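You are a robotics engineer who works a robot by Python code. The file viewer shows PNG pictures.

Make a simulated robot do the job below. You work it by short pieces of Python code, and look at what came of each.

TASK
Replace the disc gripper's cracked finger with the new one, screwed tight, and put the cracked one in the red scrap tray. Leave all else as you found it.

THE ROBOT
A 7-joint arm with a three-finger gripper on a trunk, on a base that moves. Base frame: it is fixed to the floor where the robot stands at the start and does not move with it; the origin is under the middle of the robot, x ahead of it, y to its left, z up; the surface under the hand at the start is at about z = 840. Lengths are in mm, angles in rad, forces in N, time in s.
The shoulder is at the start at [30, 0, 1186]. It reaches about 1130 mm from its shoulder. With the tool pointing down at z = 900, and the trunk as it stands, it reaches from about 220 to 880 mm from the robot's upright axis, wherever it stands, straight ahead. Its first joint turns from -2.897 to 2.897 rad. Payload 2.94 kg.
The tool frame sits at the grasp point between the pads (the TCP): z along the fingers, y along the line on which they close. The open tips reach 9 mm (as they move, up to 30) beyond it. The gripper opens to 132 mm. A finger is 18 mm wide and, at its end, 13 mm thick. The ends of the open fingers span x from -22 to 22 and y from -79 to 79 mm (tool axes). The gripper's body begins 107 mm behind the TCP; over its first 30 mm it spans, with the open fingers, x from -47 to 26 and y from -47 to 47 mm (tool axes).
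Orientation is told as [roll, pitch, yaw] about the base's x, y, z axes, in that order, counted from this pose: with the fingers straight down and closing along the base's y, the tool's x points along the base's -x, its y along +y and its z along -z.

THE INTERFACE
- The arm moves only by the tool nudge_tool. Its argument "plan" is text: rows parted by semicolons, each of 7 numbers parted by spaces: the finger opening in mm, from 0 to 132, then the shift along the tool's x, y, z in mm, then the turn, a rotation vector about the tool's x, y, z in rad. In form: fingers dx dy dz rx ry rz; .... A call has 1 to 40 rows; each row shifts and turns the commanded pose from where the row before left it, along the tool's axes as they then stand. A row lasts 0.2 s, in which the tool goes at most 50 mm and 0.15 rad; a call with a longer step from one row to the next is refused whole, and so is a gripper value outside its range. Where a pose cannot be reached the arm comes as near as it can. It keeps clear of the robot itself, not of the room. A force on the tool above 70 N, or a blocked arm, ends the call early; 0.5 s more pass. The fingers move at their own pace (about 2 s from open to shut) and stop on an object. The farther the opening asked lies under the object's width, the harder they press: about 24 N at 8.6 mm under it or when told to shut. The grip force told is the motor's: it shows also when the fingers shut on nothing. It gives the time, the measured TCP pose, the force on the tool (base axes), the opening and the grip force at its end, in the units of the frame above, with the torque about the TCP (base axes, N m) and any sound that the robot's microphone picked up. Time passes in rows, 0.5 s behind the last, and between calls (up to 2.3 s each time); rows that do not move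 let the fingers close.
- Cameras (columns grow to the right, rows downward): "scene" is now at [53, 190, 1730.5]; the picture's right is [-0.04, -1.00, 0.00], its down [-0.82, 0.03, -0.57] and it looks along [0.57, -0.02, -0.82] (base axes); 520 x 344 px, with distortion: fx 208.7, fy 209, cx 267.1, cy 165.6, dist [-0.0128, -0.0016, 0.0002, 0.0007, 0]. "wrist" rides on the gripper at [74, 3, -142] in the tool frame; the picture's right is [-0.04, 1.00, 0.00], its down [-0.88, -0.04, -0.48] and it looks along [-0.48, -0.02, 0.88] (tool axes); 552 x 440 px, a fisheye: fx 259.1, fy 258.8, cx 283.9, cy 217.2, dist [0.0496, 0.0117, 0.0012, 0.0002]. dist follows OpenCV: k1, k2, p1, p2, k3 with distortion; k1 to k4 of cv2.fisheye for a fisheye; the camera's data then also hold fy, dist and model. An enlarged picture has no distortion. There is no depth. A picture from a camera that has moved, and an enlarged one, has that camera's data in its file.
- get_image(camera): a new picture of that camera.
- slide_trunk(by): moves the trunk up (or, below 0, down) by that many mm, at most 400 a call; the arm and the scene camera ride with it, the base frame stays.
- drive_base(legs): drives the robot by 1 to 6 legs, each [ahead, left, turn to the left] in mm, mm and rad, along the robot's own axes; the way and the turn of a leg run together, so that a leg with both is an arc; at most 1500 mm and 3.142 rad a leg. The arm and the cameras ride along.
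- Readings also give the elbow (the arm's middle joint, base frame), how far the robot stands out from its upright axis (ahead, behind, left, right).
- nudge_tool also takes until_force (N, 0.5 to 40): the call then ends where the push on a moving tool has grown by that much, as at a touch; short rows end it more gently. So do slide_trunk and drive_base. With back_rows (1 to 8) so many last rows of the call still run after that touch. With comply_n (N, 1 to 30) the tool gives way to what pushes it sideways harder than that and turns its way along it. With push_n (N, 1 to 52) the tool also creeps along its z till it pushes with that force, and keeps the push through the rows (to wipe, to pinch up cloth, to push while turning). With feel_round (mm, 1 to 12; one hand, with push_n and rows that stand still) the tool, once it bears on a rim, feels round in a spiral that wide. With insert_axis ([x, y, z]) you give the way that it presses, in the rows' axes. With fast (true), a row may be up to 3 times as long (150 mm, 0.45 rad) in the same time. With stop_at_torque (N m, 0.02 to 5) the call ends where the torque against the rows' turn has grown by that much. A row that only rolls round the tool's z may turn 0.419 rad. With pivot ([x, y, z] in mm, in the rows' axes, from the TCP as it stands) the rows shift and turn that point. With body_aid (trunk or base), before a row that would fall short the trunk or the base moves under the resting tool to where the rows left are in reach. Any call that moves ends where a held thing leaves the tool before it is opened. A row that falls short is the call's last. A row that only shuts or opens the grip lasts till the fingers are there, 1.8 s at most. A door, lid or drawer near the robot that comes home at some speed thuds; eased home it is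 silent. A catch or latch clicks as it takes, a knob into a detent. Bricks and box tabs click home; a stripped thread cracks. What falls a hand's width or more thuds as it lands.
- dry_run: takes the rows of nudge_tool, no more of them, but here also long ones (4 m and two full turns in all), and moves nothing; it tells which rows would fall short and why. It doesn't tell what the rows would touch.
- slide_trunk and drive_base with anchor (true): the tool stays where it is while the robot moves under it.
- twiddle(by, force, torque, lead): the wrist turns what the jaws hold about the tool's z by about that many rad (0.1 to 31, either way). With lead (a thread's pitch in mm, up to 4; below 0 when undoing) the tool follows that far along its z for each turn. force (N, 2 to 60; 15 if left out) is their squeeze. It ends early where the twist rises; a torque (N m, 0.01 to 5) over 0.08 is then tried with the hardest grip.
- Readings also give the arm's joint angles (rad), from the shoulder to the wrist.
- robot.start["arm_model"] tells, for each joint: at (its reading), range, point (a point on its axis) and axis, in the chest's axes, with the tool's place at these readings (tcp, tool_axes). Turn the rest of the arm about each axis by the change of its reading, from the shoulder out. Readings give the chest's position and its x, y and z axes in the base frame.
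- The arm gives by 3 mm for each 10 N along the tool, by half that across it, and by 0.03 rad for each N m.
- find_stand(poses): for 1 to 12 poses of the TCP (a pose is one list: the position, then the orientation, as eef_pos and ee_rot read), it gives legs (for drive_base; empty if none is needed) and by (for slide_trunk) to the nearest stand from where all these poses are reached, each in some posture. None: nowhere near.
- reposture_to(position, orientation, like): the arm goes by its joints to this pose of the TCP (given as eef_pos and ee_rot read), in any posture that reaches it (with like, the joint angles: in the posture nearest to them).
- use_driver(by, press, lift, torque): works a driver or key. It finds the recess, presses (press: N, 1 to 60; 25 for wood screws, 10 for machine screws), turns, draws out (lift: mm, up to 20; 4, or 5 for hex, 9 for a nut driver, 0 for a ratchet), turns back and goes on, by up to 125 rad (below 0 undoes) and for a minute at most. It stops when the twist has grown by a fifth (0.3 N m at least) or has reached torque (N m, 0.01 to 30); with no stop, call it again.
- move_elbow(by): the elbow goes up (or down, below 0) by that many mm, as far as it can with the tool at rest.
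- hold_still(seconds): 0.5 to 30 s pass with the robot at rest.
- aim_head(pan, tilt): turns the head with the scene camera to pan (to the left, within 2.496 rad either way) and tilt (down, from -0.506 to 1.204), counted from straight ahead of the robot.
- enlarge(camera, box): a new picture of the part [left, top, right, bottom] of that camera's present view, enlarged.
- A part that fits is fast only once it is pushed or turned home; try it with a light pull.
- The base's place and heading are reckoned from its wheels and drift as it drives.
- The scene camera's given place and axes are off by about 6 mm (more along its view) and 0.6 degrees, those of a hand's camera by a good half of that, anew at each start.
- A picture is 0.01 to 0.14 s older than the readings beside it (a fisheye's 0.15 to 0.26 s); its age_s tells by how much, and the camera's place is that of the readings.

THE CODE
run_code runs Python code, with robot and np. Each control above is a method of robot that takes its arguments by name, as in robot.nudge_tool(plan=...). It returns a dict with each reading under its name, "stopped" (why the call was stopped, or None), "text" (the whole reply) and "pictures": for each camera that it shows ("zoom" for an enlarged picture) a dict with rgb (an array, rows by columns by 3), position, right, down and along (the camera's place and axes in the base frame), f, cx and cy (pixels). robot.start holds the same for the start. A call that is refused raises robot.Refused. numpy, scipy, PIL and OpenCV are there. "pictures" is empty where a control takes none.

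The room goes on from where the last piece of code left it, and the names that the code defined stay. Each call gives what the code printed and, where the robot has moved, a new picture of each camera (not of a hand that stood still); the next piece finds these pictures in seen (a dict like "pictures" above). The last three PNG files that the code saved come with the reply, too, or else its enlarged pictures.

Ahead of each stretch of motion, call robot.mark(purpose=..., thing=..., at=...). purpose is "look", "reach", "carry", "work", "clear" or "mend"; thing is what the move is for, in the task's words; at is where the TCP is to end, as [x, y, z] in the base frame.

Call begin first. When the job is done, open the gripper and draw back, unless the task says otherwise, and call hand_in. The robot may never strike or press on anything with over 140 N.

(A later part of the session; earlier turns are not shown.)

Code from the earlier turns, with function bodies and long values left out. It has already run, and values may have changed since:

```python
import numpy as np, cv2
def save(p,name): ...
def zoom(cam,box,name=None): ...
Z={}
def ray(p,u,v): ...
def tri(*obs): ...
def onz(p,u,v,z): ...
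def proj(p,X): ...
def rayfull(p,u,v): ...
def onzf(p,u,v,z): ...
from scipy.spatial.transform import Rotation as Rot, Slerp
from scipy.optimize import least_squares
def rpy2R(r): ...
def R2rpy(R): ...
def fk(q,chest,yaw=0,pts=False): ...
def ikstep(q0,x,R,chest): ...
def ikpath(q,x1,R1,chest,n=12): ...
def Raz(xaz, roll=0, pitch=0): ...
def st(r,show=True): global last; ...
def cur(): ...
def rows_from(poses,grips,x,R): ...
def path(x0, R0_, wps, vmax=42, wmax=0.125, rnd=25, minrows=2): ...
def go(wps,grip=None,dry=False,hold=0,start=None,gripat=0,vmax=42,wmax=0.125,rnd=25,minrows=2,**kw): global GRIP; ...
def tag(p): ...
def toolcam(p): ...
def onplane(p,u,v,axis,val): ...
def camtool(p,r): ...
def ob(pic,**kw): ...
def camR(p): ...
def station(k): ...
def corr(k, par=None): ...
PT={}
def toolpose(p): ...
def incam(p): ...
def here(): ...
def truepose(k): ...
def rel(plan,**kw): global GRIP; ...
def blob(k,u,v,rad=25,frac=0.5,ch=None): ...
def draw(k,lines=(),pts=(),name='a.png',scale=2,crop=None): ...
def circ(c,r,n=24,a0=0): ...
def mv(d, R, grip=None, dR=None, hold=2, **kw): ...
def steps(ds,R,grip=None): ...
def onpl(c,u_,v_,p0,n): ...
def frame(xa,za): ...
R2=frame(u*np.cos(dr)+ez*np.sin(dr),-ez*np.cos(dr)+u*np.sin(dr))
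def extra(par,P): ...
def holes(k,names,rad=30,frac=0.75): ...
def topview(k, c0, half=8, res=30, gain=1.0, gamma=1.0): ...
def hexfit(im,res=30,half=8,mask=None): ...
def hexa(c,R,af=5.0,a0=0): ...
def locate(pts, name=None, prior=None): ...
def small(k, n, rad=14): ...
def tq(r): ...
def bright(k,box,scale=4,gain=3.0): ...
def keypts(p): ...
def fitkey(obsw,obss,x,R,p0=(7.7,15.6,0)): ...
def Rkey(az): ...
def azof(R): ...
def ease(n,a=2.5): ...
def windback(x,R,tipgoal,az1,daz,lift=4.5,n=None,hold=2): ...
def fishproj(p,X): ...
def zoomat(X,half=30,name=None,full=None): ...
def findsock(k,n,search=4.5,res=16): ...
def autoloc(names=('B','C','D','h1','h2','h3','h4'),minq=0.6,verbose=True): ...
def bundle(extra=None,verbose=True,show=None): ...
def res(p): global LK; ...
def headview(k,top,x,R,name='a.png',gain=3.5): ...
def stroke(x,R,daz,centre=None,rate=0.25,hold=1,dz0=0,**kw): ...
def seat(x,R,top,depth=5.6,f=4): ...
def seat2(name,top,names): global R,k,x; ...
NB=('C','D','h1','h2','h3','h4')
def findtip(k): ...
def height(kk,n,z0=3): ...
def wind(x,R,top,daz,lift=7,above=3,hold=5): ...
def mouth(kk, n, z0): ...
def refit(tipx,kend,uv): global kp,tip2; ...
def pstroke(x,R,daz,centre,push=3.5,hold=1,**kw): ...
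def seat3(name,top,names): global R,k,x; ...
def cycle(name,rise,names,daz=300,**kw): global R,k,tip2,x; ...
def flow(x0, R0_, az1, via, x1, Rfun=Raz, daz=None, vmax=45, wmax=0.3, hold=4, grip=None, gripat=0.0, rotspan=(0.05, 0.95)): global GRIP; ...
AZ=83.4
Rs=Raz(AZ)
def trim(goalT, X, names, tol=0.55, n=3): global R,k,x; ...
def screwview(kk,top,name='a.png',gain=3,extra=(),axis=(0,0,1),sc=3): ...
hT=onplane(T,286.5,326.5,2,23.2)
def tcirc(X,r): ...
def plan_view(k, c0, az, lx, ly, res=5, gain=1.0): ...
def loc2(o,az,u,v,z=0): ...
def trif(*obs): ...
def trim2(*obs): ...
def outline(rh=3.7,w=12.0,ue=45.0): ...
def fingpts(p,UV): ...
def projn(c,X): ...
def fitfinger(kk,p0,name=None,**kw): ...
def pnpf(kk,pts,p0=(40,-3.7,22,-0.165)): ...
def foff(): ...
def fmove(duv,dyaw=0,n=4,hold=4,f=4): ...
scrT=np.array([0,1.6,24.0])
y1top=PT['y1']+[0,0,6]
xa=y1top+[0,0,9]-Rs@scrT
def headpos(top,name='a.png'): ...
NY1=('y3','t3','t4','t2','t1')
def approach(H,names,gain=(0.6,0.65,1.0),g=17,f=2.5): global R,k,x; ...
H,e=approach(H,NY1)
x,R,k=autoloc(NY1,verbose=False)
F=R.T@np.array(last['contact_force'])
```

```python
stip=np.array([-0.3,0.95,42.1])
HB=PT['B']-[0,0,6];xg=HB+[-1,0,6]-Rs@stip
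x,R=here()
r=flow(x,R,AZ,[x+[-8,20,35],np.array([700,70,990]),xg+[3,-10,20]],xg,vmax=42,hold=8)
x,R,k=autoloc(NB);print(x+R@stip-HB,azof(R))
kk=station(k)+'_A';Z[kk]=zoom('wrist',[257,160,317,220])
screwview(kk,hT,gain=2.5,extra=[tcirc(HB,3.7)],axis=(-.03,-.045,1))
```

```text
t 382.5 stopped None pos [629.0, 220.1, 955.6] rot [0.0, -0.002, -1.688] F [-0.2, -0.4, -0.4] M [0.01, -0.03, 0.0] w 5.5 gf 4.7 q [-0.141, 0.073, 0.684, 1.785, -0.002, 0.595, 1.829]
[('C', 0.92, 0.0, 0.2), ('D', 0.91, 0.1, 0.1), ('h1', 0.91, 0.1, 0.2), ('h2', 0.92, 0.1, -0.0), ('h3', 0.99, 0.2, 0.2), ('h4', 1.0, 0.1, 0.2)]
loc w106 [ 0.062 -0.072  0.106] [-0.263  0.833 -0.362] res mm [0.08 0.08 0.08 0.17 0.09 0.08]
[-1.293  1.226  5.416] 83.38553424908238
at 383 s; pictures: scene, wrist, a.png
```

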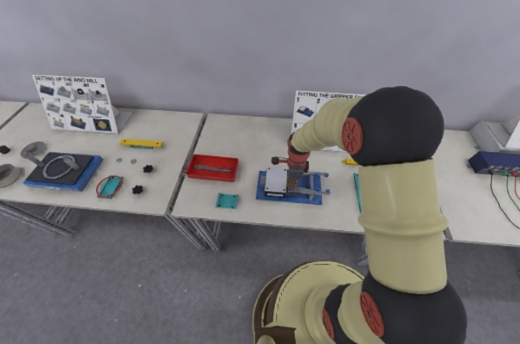

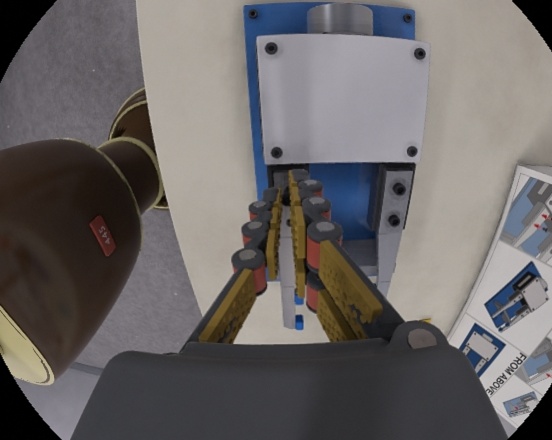

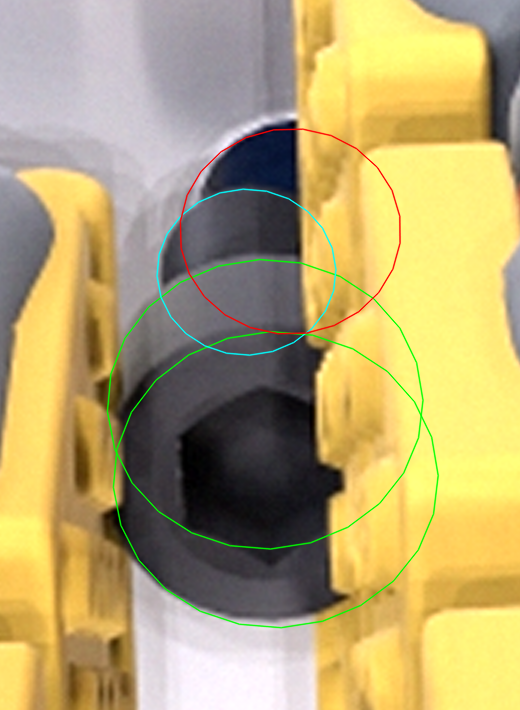

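```python
HBm=HB+[0.3,0.2,0]
def tohole(Hm,names,gain=(0.65,0.4),above=1.6):
    global x,R,k
    d=Hm+[0,0,above]-(x+R@stip);d=d*[gain[0],gain[1],1]
    r=rel(steps([d*[.35,.35,.3],d*[.35,.35,.3],d*[.3,.3,.25],d*[0,0,.15]]+[[0,0,0]]*4,R),until_force=2.5)
    x,R,k=autoloc(names,verbose=False);e=x+R@stip-Hm;print('tip-hole',e)
    kk=station(k)+'_A';Z[kk]=zoom('wrist',[257,160,317,220]);screwview(kk,hT,gain=2.5,extra=[tcirc(Hm,3.7)],axis=(-.03,-.045,1));return e
e=tohole(HBm,NB)
```

```text
t 384.3 stopped None pos [629.6, 219.4, 951.7] rot [0.0, -0.002, -1.688] F [-0.3, 1.0, 0.2] M [0.0, 0.0, -0.01] w 5.5 gf 4.1 q [-0.138, 0.08, 0.688, 1.782, -0.003, 0.586, 1.827]
tip-hole [-0.746 -1.131  0.75 ]
at 384 s; pictures: scene, wrist, a.png
```

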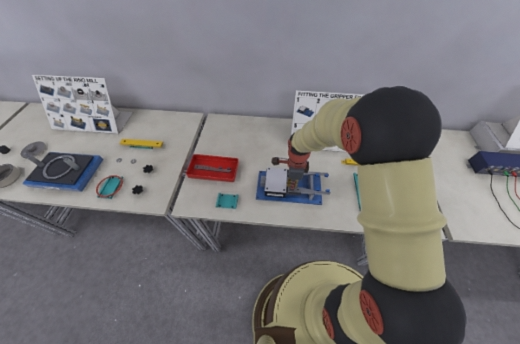

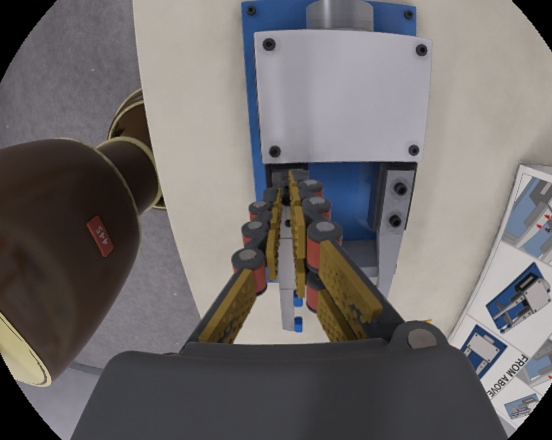

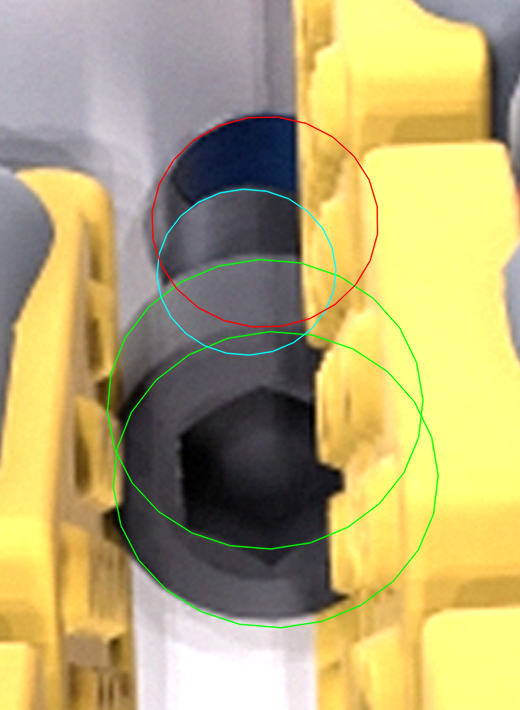

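```python
def sink(Hm,e,names,gain=(0.65,0.8)):
    global x,R,k
    d=-e*[gain[0],gain[1],0]
    r=rel(steps([d*.35,d*.35,d*.3,[0,0,0],[0,0,-.6],[0,0,-.7],[0,0,-.8],[0,0,-1],[0,0,-1.5],[0,0,-1.5],[0,0,-1.5],[0,0,-1],[0,0,-1],[0,0,-1],[0,0,-.8]],R),until_force=2.2)
    x,R,k=autoloc(names,verbose=False);e=x+R@stip-Hm;print('tip-hole',e)
    kk=station(k)+'_A';Z[kk]=zoom('wrist',[257,160,317,220]);screwview(kk,hT,gain=2.5,extra=[tcirc(Hm,3.7)],axis=(-.03,-.045,1));return e
e=sink(HBm,e,NB)
```

```text
t 387.7 stopped stopped in row 14: the force on the tool changed by as much as was asked; the commanded pose now lies on the row's line, as far along as the tool got pos [630.1, 219.5, 941.2] rot [0.0, -0.003, -1.688] F [0.5, -1.8, -2.8] M [-0.05, -0.02, 0.02] w 5.8 gf 3.7 q [-0.141, 0.093, 0.696, 1.778, -0.005, 0.571, 1.833]
tip-hole [-0.868 -0.904 -7.983]
at 388 s; pictures: scene, wrist, a.png
```

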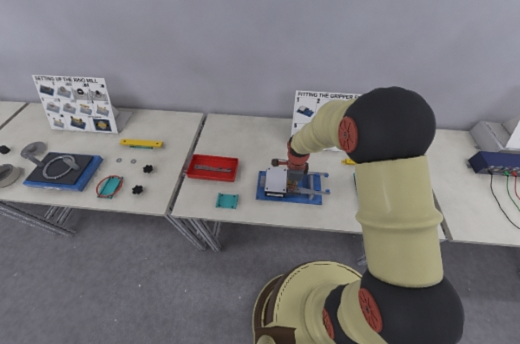

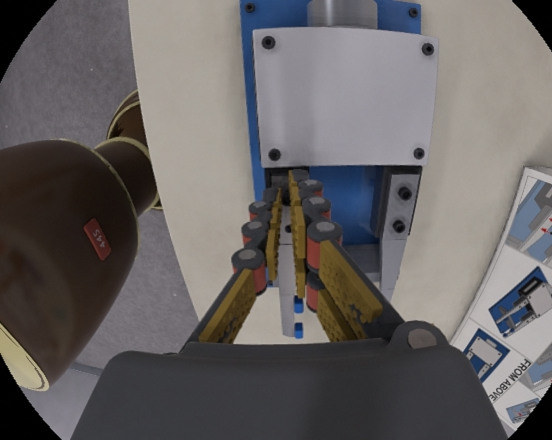

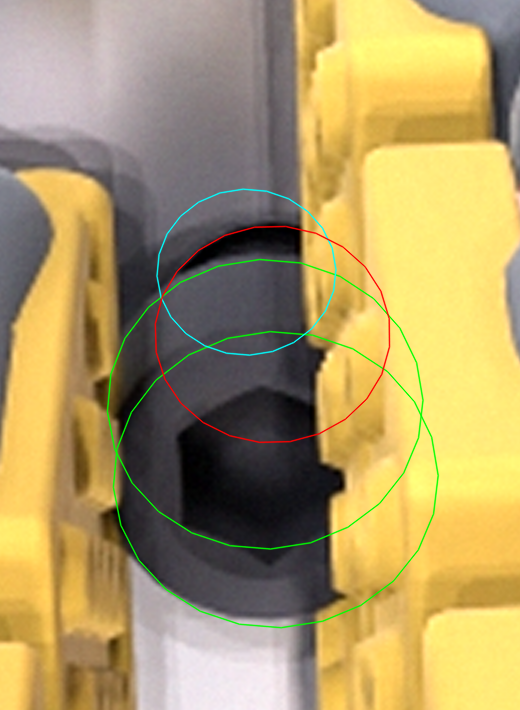

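```python
robot.mark(purpose='clear',thing="screw for the new finger",at=list(x+[0,0,25]))
r=rel('17 0 0 0 0 0 0;17 0 0 0 0 0 0;17 0 0 0 0 0 0')
x,R,k=autoloc(NB,verbose=False);s=station(k);Z[s+'_B']=zoomat(PT['B']+[0,0,4],name='a.png',half=35);print(height(s+'_B','B',4))
```

```text
t 388.8 stopped None pos [631.2, 219.6, 942.4] rot [0.0, -0.006, -1.688] F [-0.1, -0.1, -0.8] M [-0.01, 0.0, -0.01] w 16.8 gf 0.0 q [-0.141, 0.094, 0.696, 1.777, -0.007, 0.572, 1.834]
(array([-0.069,  0.009,  4.076]), 0.8256588578224182)
at 389 s; pictures: scene, wrist, a.png
```

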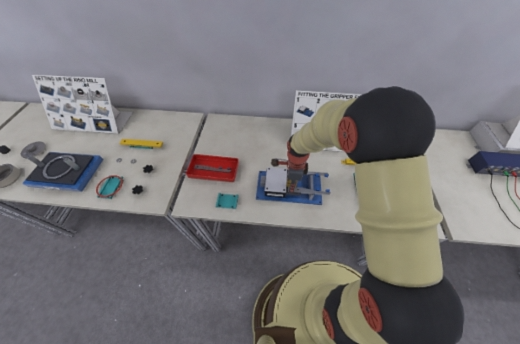

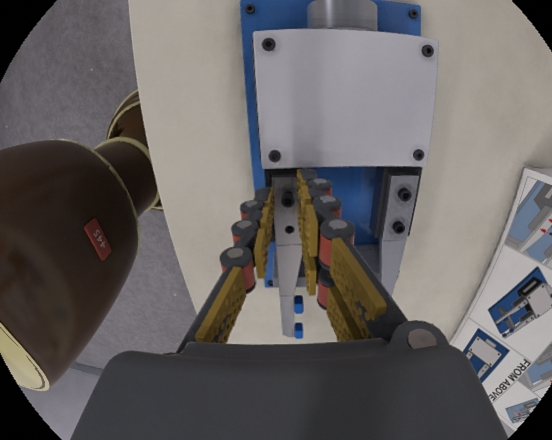

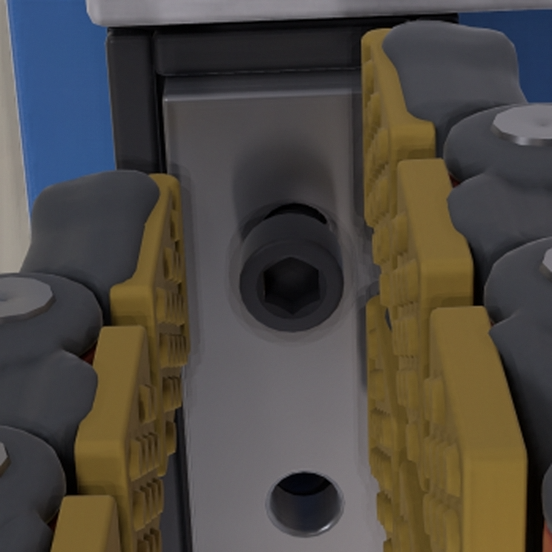

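```python
y2top=PT['y2']+[0,0,6];xa=y2top+[1.2,1.0,8.5]-Rs@scrT
robot.mark(purpose='reach',thing="screw in the rack",at=list(y2top-Rs@scrT))
r=flow(x,R,AZ,[x+[0,0,16],x+[15,-35,38],np.array([765,-80,955]),xa+[-2,4,20]],xa,vmax=42,hold=6)
NY2=('y1','y3','t3','t4','t2','t1')
x,R,k=autoloc(NY2);s=station(k);H=headpos(y2top);print(R.T@(H-x)-scrT)
H,e=approach(H,NY2,gain=(0.5,0.5,1.0))
```

```text
t 393.9 stopped None pos [816.4, -152.4, 893.2] rot [0.002, 0.004, -1.687] F [-0.4, 0.2, 0.5] M [0.03, -0.04, -0.01] w 16.8 gf 0.1 q [0.44, 0.73, 0.452, 1.082, 0.007, 0.871, 1.243]
[('y1', 0.84, 1.7, 0.9), ('y3', 0.92, 1.5, 0.4), ('t3', 0.97, 1.3, 0.2), ('t4', 0.95, 2.2, 0.4), ('t2', 0.99, 1.5, 0.9), ('t1', 0.99, 1.1, 0.6)]
loc w110 [-1.557 -1.047 -0.291] [1.931 0.594 0.461] res mm [0.29 0.1  0.18 0.77 0.15 0.07]
head [0.156 0.156 0.   ] 0.79
[-1.146 -1.557  7.976]
t 395.6 stopped None pos [814.3, -152.3, 885.4] rot [0.002, 0.006, -1.687] F [0.1, -0.6, 0.8] M [0.03, 0.02, 0.03] w 16.8 gf 0.0 q [0.442, 0.735, 0.459, 1.086, 0.007, 0.855, 1.239]
head [-0.094  0.031  0.   ] 0.79
left [-1.087  1.378 -0.519]
at 396 s; pictures: scene, wrist, a.png
```

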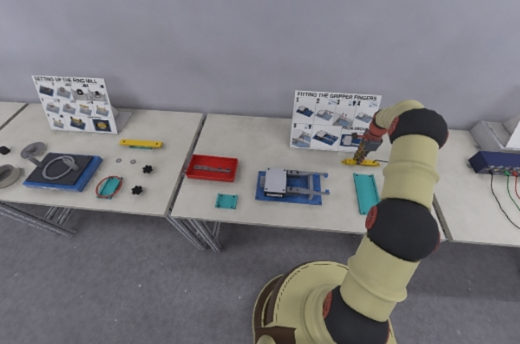

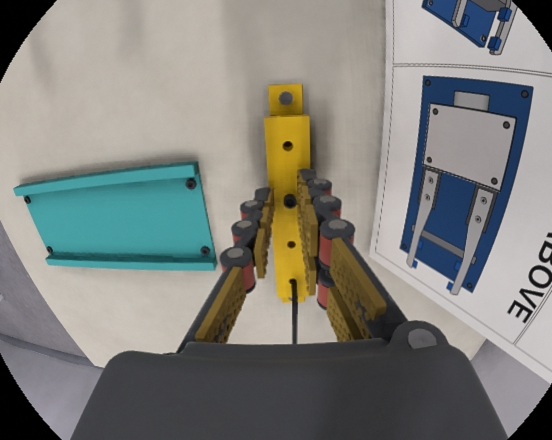

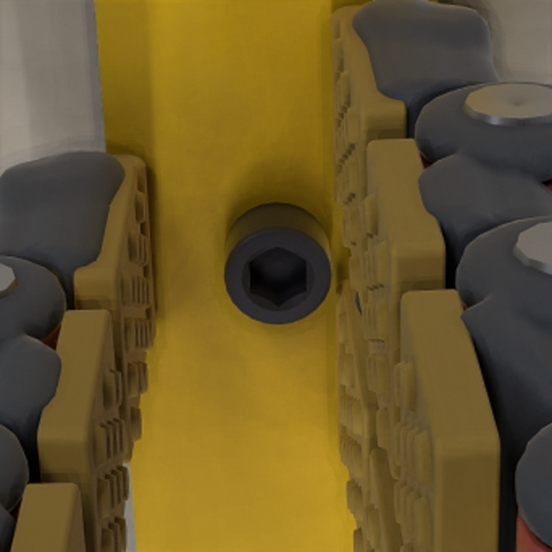

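```python
r=rel('17 -0.35 0.3 -0.4 0 0 0;17 -0.35 0.3 -0.2 0 0 0;4 0 0 0 0 0 0;4 0 0 0 0 0 0;4 0 0 0 0 0 0')
x,R,k=autoloc(NY2,verbose=False);print(R.T@(H-x)-scrT);hz=(R.T@(H-x))[2]
F=R.T@np.array(last['contact_force']);print(F)
if 5<last['grip_width']<8:
    robot.mark(purpose='carry',thing="screw for the new finger",at=list(PT['A']+[0,0,4]-Rs@scrT))
    r=rel('4 %.2f %.2f -0.7 0 0 0;4 0 0 -2 0 0 0;4 0 0 -3 0 0 0;4 0 0 -4 0 0 0;4 0 0 -5 0 0 0;4 0 0 -5 0 0 0;4 0 0 -4 0 0 0'%tuple(np.clip(F[:2]*0.15,-.6,.6)),until_force=5)
    kk='w200_A';Z[kk]=zoom('wrist',[257,160,317,220]);screwview(kk,hT,axis=(-.03,-.048,1),gain=2.2)
```

```text
t 397.3 stopped None pos [814.4, -154.2, 885.4] rot [0.0, 0.006, -1.687] F [0.7, -0.3, -0.1] M [0.02, -0.03, 0.03] w 5.9 gf 4.4 q [0.443, 0.74, 0.456, 1.079, 0.009, 0.862, 1.239]
[ 0.021 -0.477  0.358]
[-0.218  0.73   0.099]
t 399.2 stopped None pos [816.8, -153.3, 910.6] rot [0.002, 0.006, -1.687] F [-0.1, -0.2, -0.3] M [0.02, -0.03, -0.03] w 5.9 gf 4.6 q [0.443, 0.71, 0.443, 1.087, 0.009, 0.894, 1.239]
at 399 s; pictures: scene, wrist, a.png
```

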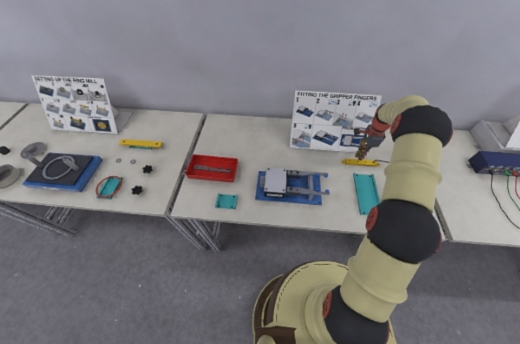

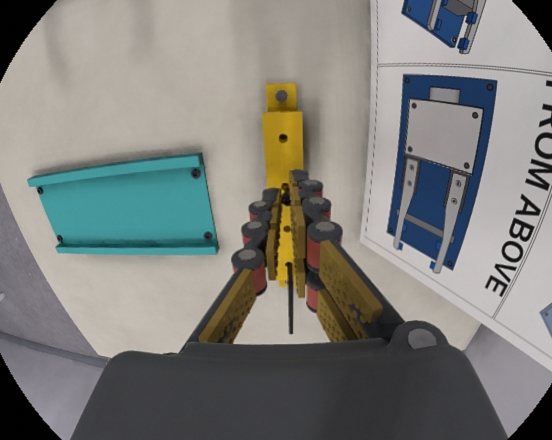

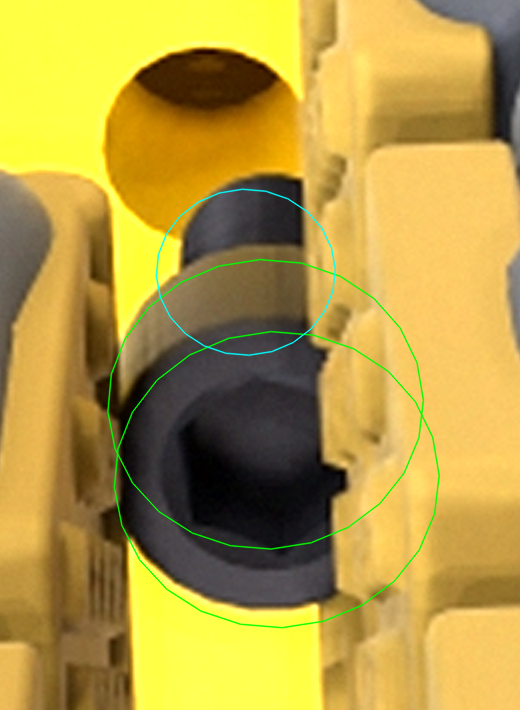

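```python
stip=np.array([-0.3,1.8,43.0]);hT=np.array([1.1,1.75,23.2])
HA=PT['A']-[0,0,6];xg=HA+[-0.5,0,7]-Rs@stip
x,R=here()
r=flow(x,R,AZ,[x+[-8,20,35],np.array([700,40,990]),xg+[3,-12,20]],xg,vmax=42,hold=8)
x,R,k=autoloc(NB);print(x+R@stip-HA,azof(R))
kk=station(k)+'_A';Z[kk]=zoom('wrist',[257,160,317,220])
screwview(kk,hT,gain=2.5,extra=[tcirc(HA,3.7)],axis=(-.03,0,1))
```

```text
t 404.3 stopped None pos [627.3, 189.5, 954.7] rot [-0.005, -0.003, -1.687] F [0.7, 0.0, -0.1] M [-0.07, 0.02, -0.02] w 5.9 gf 4.3 q [-0.075, 0.059, 0.688, 1.799, 0.0, 0.593, 1.763]
[('C', 0.91, 0.3, -0.5), ('D', 0.9, 0.4, -0.6), ('h1', 0.92, 0.7, -0.6), ('h3', 0.99, 0.5, -0.7), ('h4', 1.0, 0.5, -0.8)]
loc w113 [-0.605  0.693  0.387] [-0.402  0.341  0.875] res mm [0.08 0.05 0.05 0.07 0.02]
[-0.496  1.087  5.115] 83.37880529057014
at 404 s; pictures: scene, wrist, a.png
```

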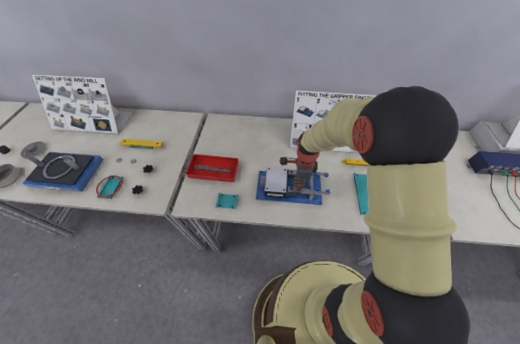

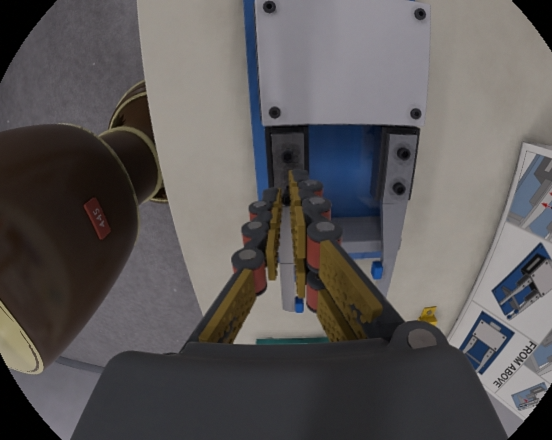

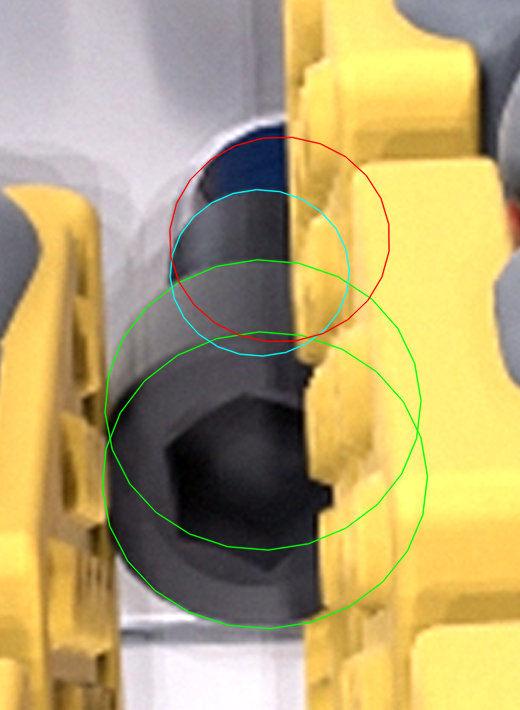

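```python
HAm=HA+[0.3,0.35,0]
e=tohole(HAm,NB,gain=(0.8,0.0),above=2.0)
```

```text
t 406.0 stopped None pos [626.4, 188.6, 953.3] rot [-0.003, -0.003, -1.687] F [0.0, 0.0, 0.4] M [0.0, -0.01, 0.0] w 5.9 gf 4.3 q [-0.077, 0.063, 0.691, 1.799, -0.002, 0.588, 1.765]
tip-hole [-1.111 -1.265  2.238]
at 406 s; pictures: scene, wrist, a.png
```

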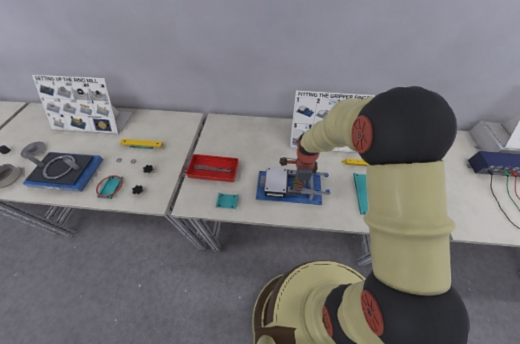

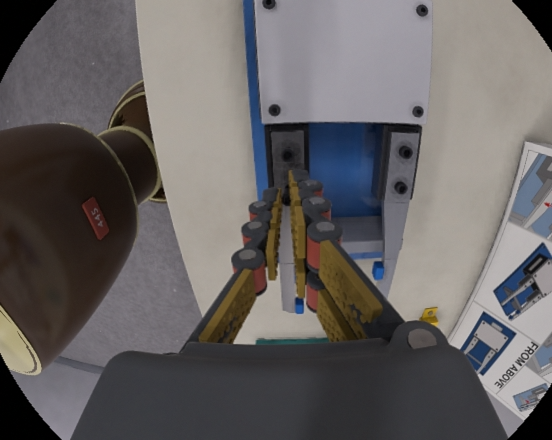

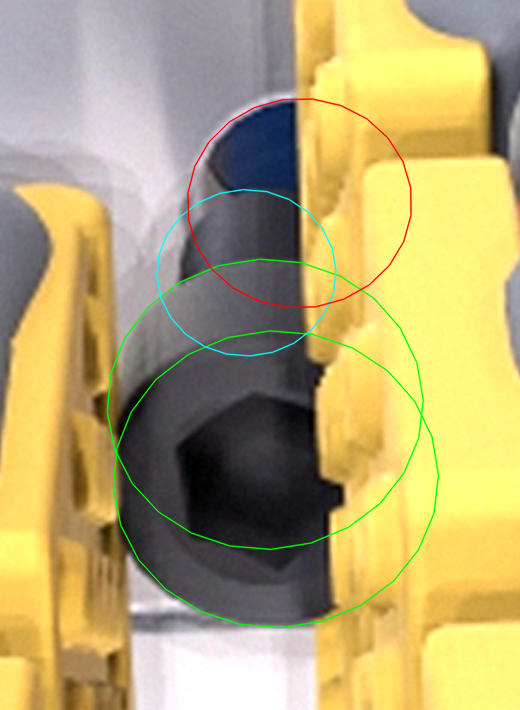

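```python
e=sink(HAm,e,NB,gain=(0.8,1.0))
```

```text
t 409.4 stopped stopped in row 15: the force on the tool changed by as much as was asked; the commanded pose now lies on the row's line, as far along as the tool got pos [627.3, 189.5, 943.8] rot [-0.003, -0.004, -1.689] F [-1.3, -0.2, -0.2] M [0.0, -0.05, 0.02] w 5.7 gf 4.6 q [-0.077, 0.077, 0.7, 1.794, -0.003, 0.569, 1.768]
tip-hole [ 0.021 -1.14  -8.467]
at 409 s; pictures: scene, wrist, a.png
```

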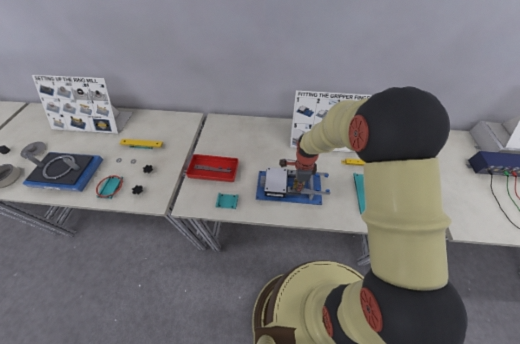

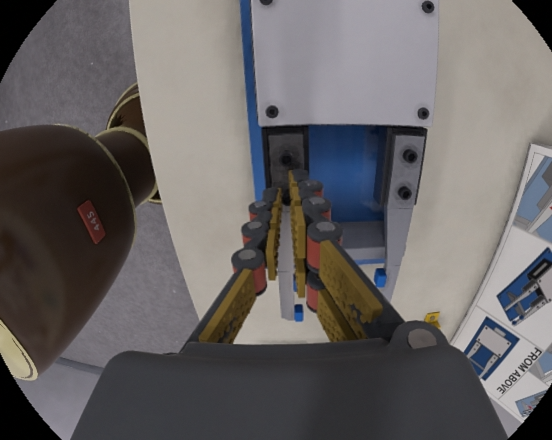

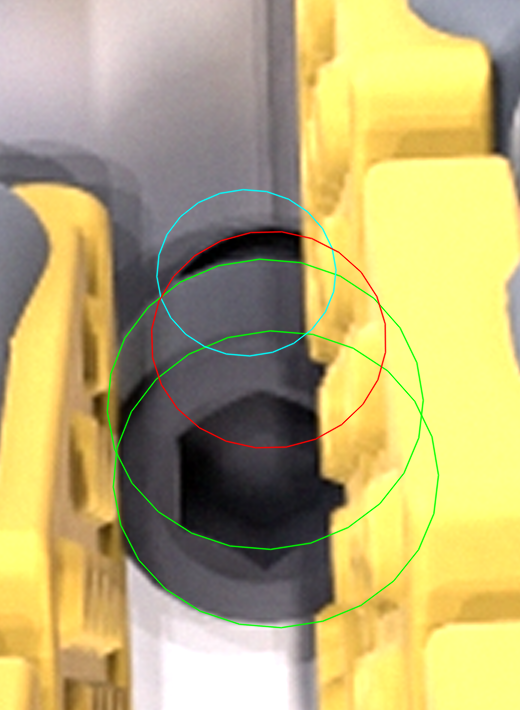

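```python
robot.mark(purpose='clear',thing="screw for the new finger",at=list(x+[0,0,25]))
r=rel('17 0 0 0 0 0 0;17 0 0 0 0 0 0;17 0 0 0 0 0 0')
x,R,k=autoloc(NB,verbose=False);s=station(k);Z[s+'_A']=zoomat(PT['A']+[0,0,4],name='b.png',half=35);Z[s+'_B']=zoomat(PT['B']+[0,0,4],half=30)
HEX={}
for n in 'AB':
    h,q=height(s+'_'+n,n,4);im=topview(s+'_'+n,PT[n]+h,gain=3);HEX[n]=hexfit(im)[2];print(n,h,q,HEX[n])
Z['s116_yel']=zoom('scene',[345,140,399,176])
corner=np.array([807.0,-237.6,876.4]);g2=corner-R2@np.array([9,0,15]);xa=g2-R2[:,2]*22
robot.mark(purpose='reach',thing='hex key',at=list(g2))
Rfun2=lambda az:Raz(az)@Rot.from_rotvec([0,np.radians(6.45),0]).as_matrix()
print(Rot.from_matrix(Rfun2(83).T@R2).as_rotvec())
r=flow(x,R,83,[x+[0,0,16],x+[15,-35,38],np.array([765,-150,965]),xa+[-2,4,20]],xa,Rfun=Rfun2,vmax=42,hold=6)
NY=('y1','y2','y3','t3','t4','t2','t1')
x,R,k=autoloc(NY);s=station(k);print(x,azof(R))
Z[s+'_k']=zoom('wrist',[215,150,355,290],'a.png');Z['s117_yel']=zoom('scene',[345,140,399,176],'c.png')
```

```text
t 410.8 stopped None pos [627.2, 189.5, 943.8] rot [-0.003, -0.004, -1.687] F [-0.8, -0.5, 0.5] M [0.02, 0.01, 0.02] w 16.6 gf 0.1 q [-0.079, 0.079, 0.7, 1.792, -0.005, 0.571, 1.77]
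A [-0.153  0.021  2.959] 0.8365282416343689 21.52411373006572
B [-0.041  0.006  3.615] 0.8094897866249084 23.377549050664214
[ 0.  0. -0.]
t 416.1 stopped None pos [808.3, -247.0, 912.2] rot [0.003, 0.116, -1.694] F [0.1, -0.3, -0.1] M [-0.02, 0.0, 0.0] w 16.6 gf 0.0 q [0.593, 0.866, 0.354, 0.915, 0.12, 1.054, 1.038]
[('y1', 0.84, -0.8, 0.5), ('y2', 0.85, -0.7, 0.3), ('y3', 0.89, -0.5, 0.5), ('t3', 0.93, -0.8, -0.0), ('t4', 0.95, -0.2, 0.2), ('t1', 1.0, -1.8, 0.0)]
loc w117 [ 0.208 -0.331 -0.442] [ 0.301 -1.71  -1.117] res mm [0.15 0.08 0.26 0.19 0.63 0.04]
[ 807.693 -248.996  911.02 ] 83.03398931368037
at 416 s; pictures: scene, wrist, b.png, a.png, c.png
```

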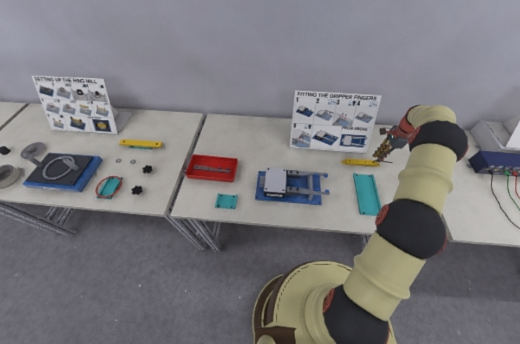

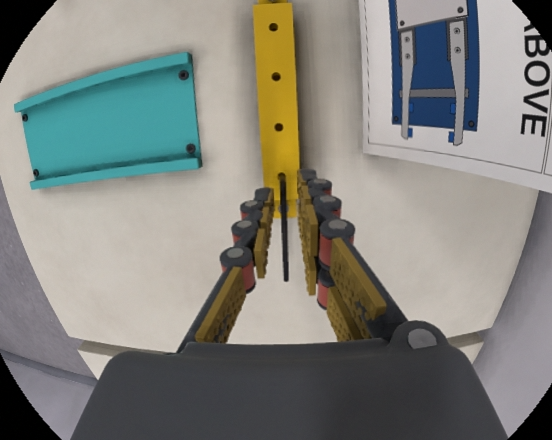

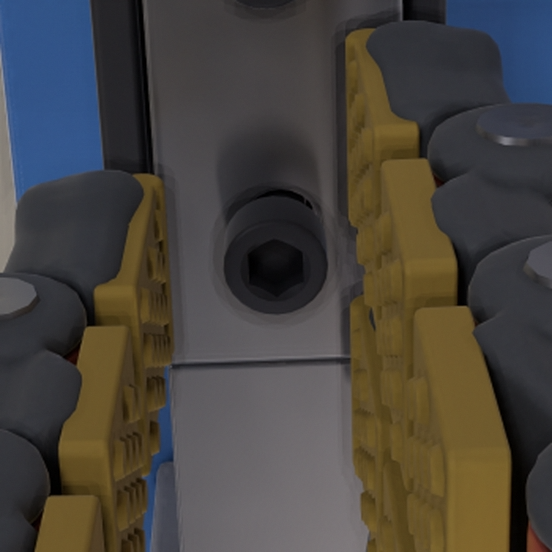

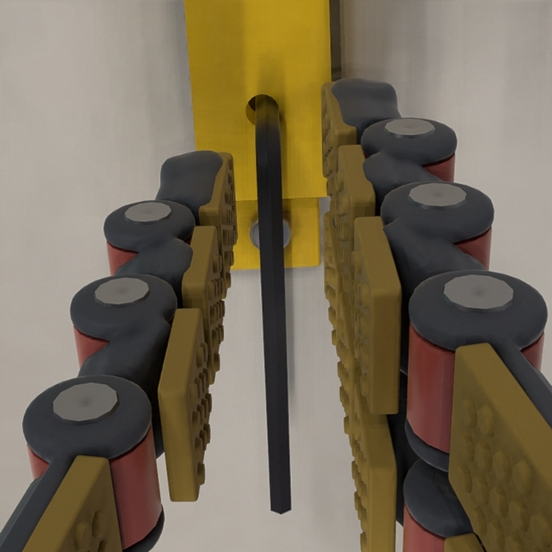

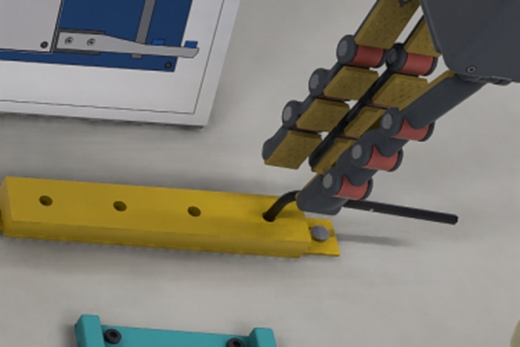

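```python
c=corr(s+'_k');print([onz(c,a,b,z) for a,b,z in [(269,170,876),(280,505,866)]])
corner=PT['y4']+[0.5,-2.6,20.5];goalT=np.array([9,0,14.6]);e=R.T@(corner-x)-goalT;print(e)
e=e*[0.7,0.6,1]
r=rel(';'.join('14 %.2f %.2f %.2f 0 0 0'%tuple(e*w) for w in ([.3,.3,.24],[.3,.3,.24],[.3,.3,.24],[.1,.1,.18],[0,0,.1],[0,0,0],[0,0,0],[0,0,0])),until_force=4)
x,R,k=autoloc(NY,verbose=False);s=station(k);print(R.T@(corner-x))
Z[s+'_k']=zoom('wrist',[215,150,355,290],'a.png')
```

```text
[array([ 806.8, -242.5,  876. ]), array([ 795.2, -328. ,  866. ])]
[-1.666 -2.369 21.067]
t 417.8 stopped None pos [805.5, -245.7, 890.8] rot [0.001, 0.116, -1.694] F [0.7, 0.6, 0.9] M [0.01, -0.03, 0.03] w 13.9 gf 0.0 q [0.592, 0.887, 0.365, 0.911, 0.124, 1.026, 1.035]
[ 7.675 -0.05  15.231]
at 418 s; pictures: scene, wrist, a.png
```

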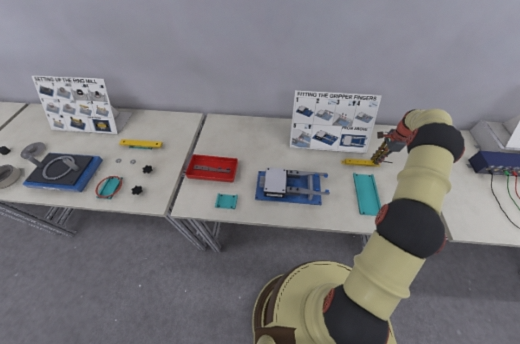

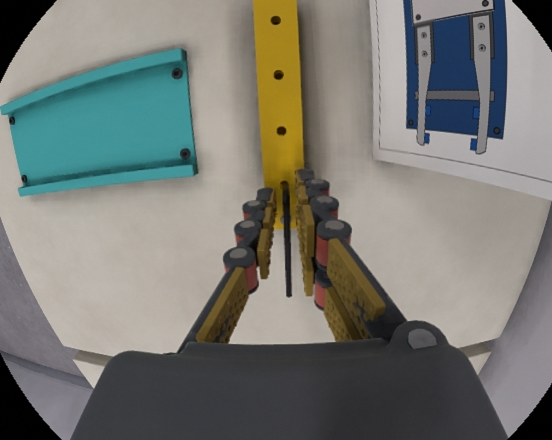

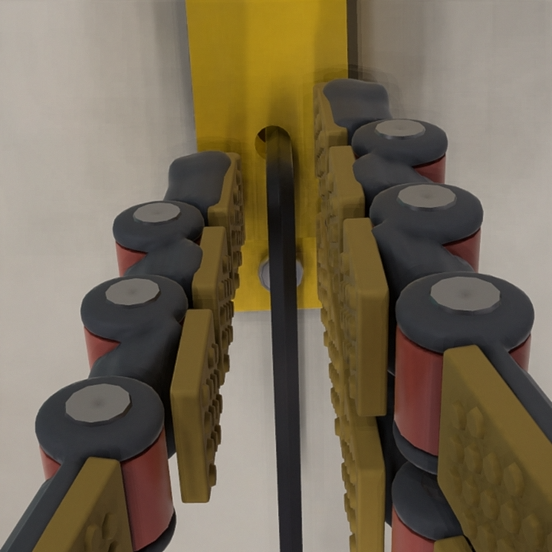

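```python
r=rel('14 -0.5 -0.3 0.3 0 0 0;0 0 0 0 0 0 0;0 0 0 0 0 0 0;0 0 0 0 0 0 0')
x,R,k=autoloc(NY,verbose=False);ct=R.T@(corner-x);print(ct)
kp=np.array([ct[0],ct[2],0.0]);tip2=keypts(kp)['tip']
Btop=PT['B']+[0,0,4.0];Rb=Rkey(323.4);xg=Btop+[0,0,6]-Rb@tip2
robot.mark(purpose='carry',thing='hex key',at=list(xg))
r=rel('0 0 0 -3 0 0 0;0 0 0 -5 0 0 0;0 0 0 -8 0 0 0;0 0 0 -10 0 0 0') if False else None
x1=x-R[:,2]*18
r=flow(x,R,323.4,[x1,x-R[:,2]*45,np.array([745,-90,1000]),xg+[15,-40,25]],xg,Rfun=Rkey,daz=323.4-azof(R),vmax=34,wmax=0.27,hold=7,rotspan=(0.1,0.97))
x,R,k=autoloc(NB);s=station(k);tp,q=findtip(k);print(tp,q,tip2)
Z[s+'_end']=zoom('wrist',[258,262,318,322],'b.png');headview(k,Btop,x,R);print(x+R@tp-Btop,azof(R))
```

```text
t 419.3 stopped None pos [805.8, -245.8, 890.6] rot [0.002, 0.118, -1.695] F [0.5, -0.6, 0.2] M [0.02, 0.0, 0.01] w 4.8 gf 22.7 q [0.592, 0.888, 0.363, 0.909, 0.124, 1.03, 1.035]
[ 7.906 -0.332 15.012]
t 425.8 stopped None pos [624.3, 222.0, 969.1] rot [0.007, 0.001, 2.503] F [-0.3, 0.2, -0.3] M [-0.01, 0.0, 0.0] w 4.8 gf 22.9 q [-0.148, 0.024, 0.707, 1.777, -0.007, 0.635, -2.351]
[('C', 0.86, 0.2, -1.2), ('D', 0.88, 0.2, -1.3), ('h1', 0.93, 0.5, -1.2), ('h2', 0.95, 0.5, -1.3), ('h3', 0.99, 0.2, -1.3), ('h4', 1.0, 0.3, -1.5)]
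loc w120 [-0.227  1.098  0.341] [ 0.201 -0.027  1.176] res mm [0.04 0.06 0.08 0.02 0.03 0.01]
[ 7.436 -0.274 48.212] 13.0 [ 7.906  0.    48.212]
[-2.307 -0.385  4.112] -36.52623281894787
at 426 s; pictures: scene, wrist, b.png, a.png
```

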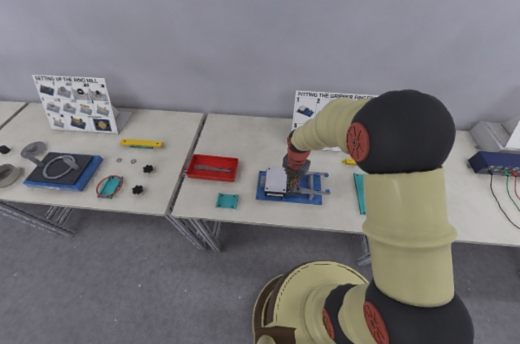

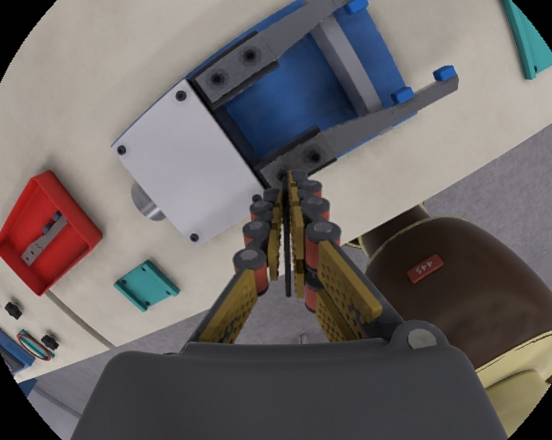

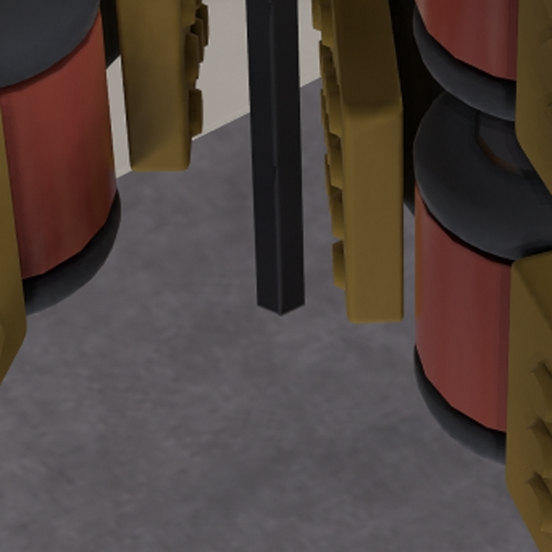

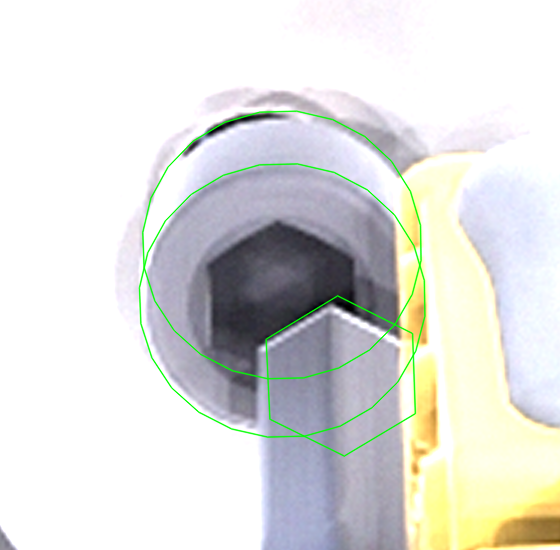

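```python
def refit2(tp,kend,uv,zc):
    T=incam(Z[kend]);Tk=incam(Z[k]);v0=proj(Tk,tp+keypts(kp)['tipv']-keypts(kp)['tip'])[1]
    o=least_squares(lambda p:[proj(Tk,keypts([p[0],zc,p[1]])['tipv'])[1]-v0,(proj(T,keypts([p[0],zc,p[1]])['endv'])-uv)[1]],[8,0],x_scale=[1,.01])
    return np.array([o.x[0],zc,o.x[1]])
pn_=refit2(tp,s+'_end',(281,316),15.0);print(pn_,np.degrees(pn_[2]))
kp=pn_;tip2=np.r_[tp[:2],keypts(kp)['tip'][2]]
robot.mark(purpose='work',thing="outer screw of the new finger",at=list(Btop+[0,0,-4.3]-R@tip2))
def near(top,names,gain=0.7,above=1.3):
    global x,R,k
    d=(top+[0,0,above]-(x+R@tip2))*[gain,gain,1]
    r=st(robot.nudge_tool(plan=steps([d*.35,d*.35,d*.3]+[[0,0,0]]*3,R,0),until_force=2.5),show=False)
    x,R,k=autoloc(names,verbose=False);print('  near',x+R@tip2-top)
near(Btop,NB)
headview(k,Btop,x,R);
```

```text
[ 7.877 15.    -0.014] -0.8072135440905087
  near [-0.932 -0.237  0.605]
at 427 s; pictures: scene, wrist, a.png
```

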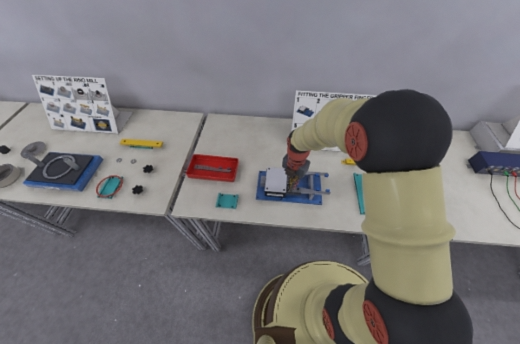

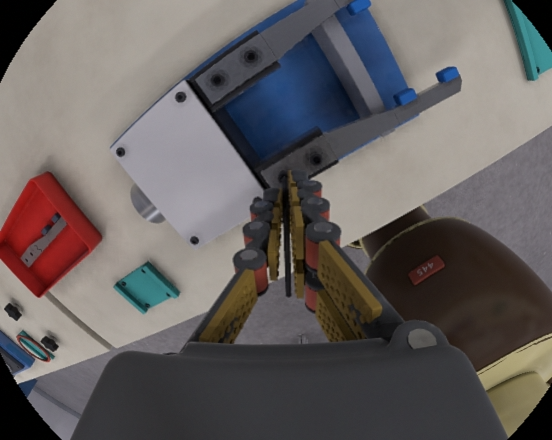

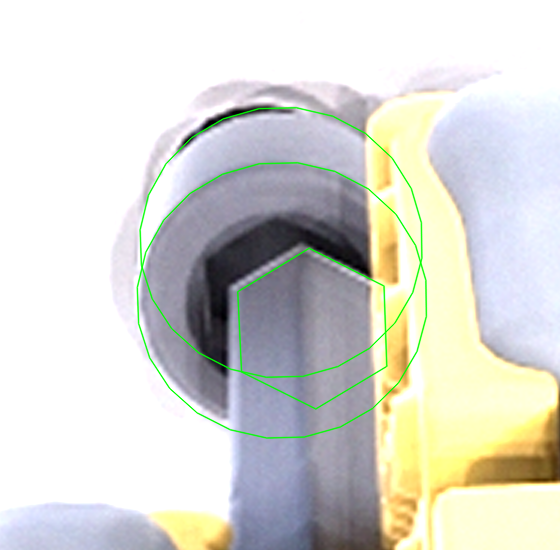

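```python
ok=seat3('B',Btop,NB)
if ok:
    pstroke(x,R,-288,PT['B'],push=4,hold=4,stop_at_torque=0.15)
    x,R,k=autoloc(NB,verbose=False);m=mouth(k,'B',3.3);headview(k,PT['B']+[0,0,m],x,R);print('after',x+R@tip2-PT['B'],azof(R),'mouth',m)
```

```text
seat: d [ 0.932  0.237 -0.605] stop True F [0.9, 0.6, 2.1] tip-top [ 0.438 -0.432 -0.954] az -36.5
  seat: d [-0.438  0.432  0.954] stop True F [-0.1, -0.2, -0.7] tip-top [ 0.114 -0.067 -1.291] az -36.5
t 438.9 stopped None pos [625.2, 213.8, 961.0] rot [-0.005, 0.018, -2.525] F [-2.6, 1.3, 4.4] M [0.04, 0.08, 0.04] w 4.8 gf 22.4 q [-0.12, 0.037, 0.705, 1.792, 0.023, 0.592, 2.627]
  Mtip,F [-0.045 -0.016  0.018] [-2.6  1.3  4.4]
after [-0.098 -0.439 -0.666] 35.371936549263154 mouth 3.35
at 439 s; pictures: scene, wrist, a.png
```

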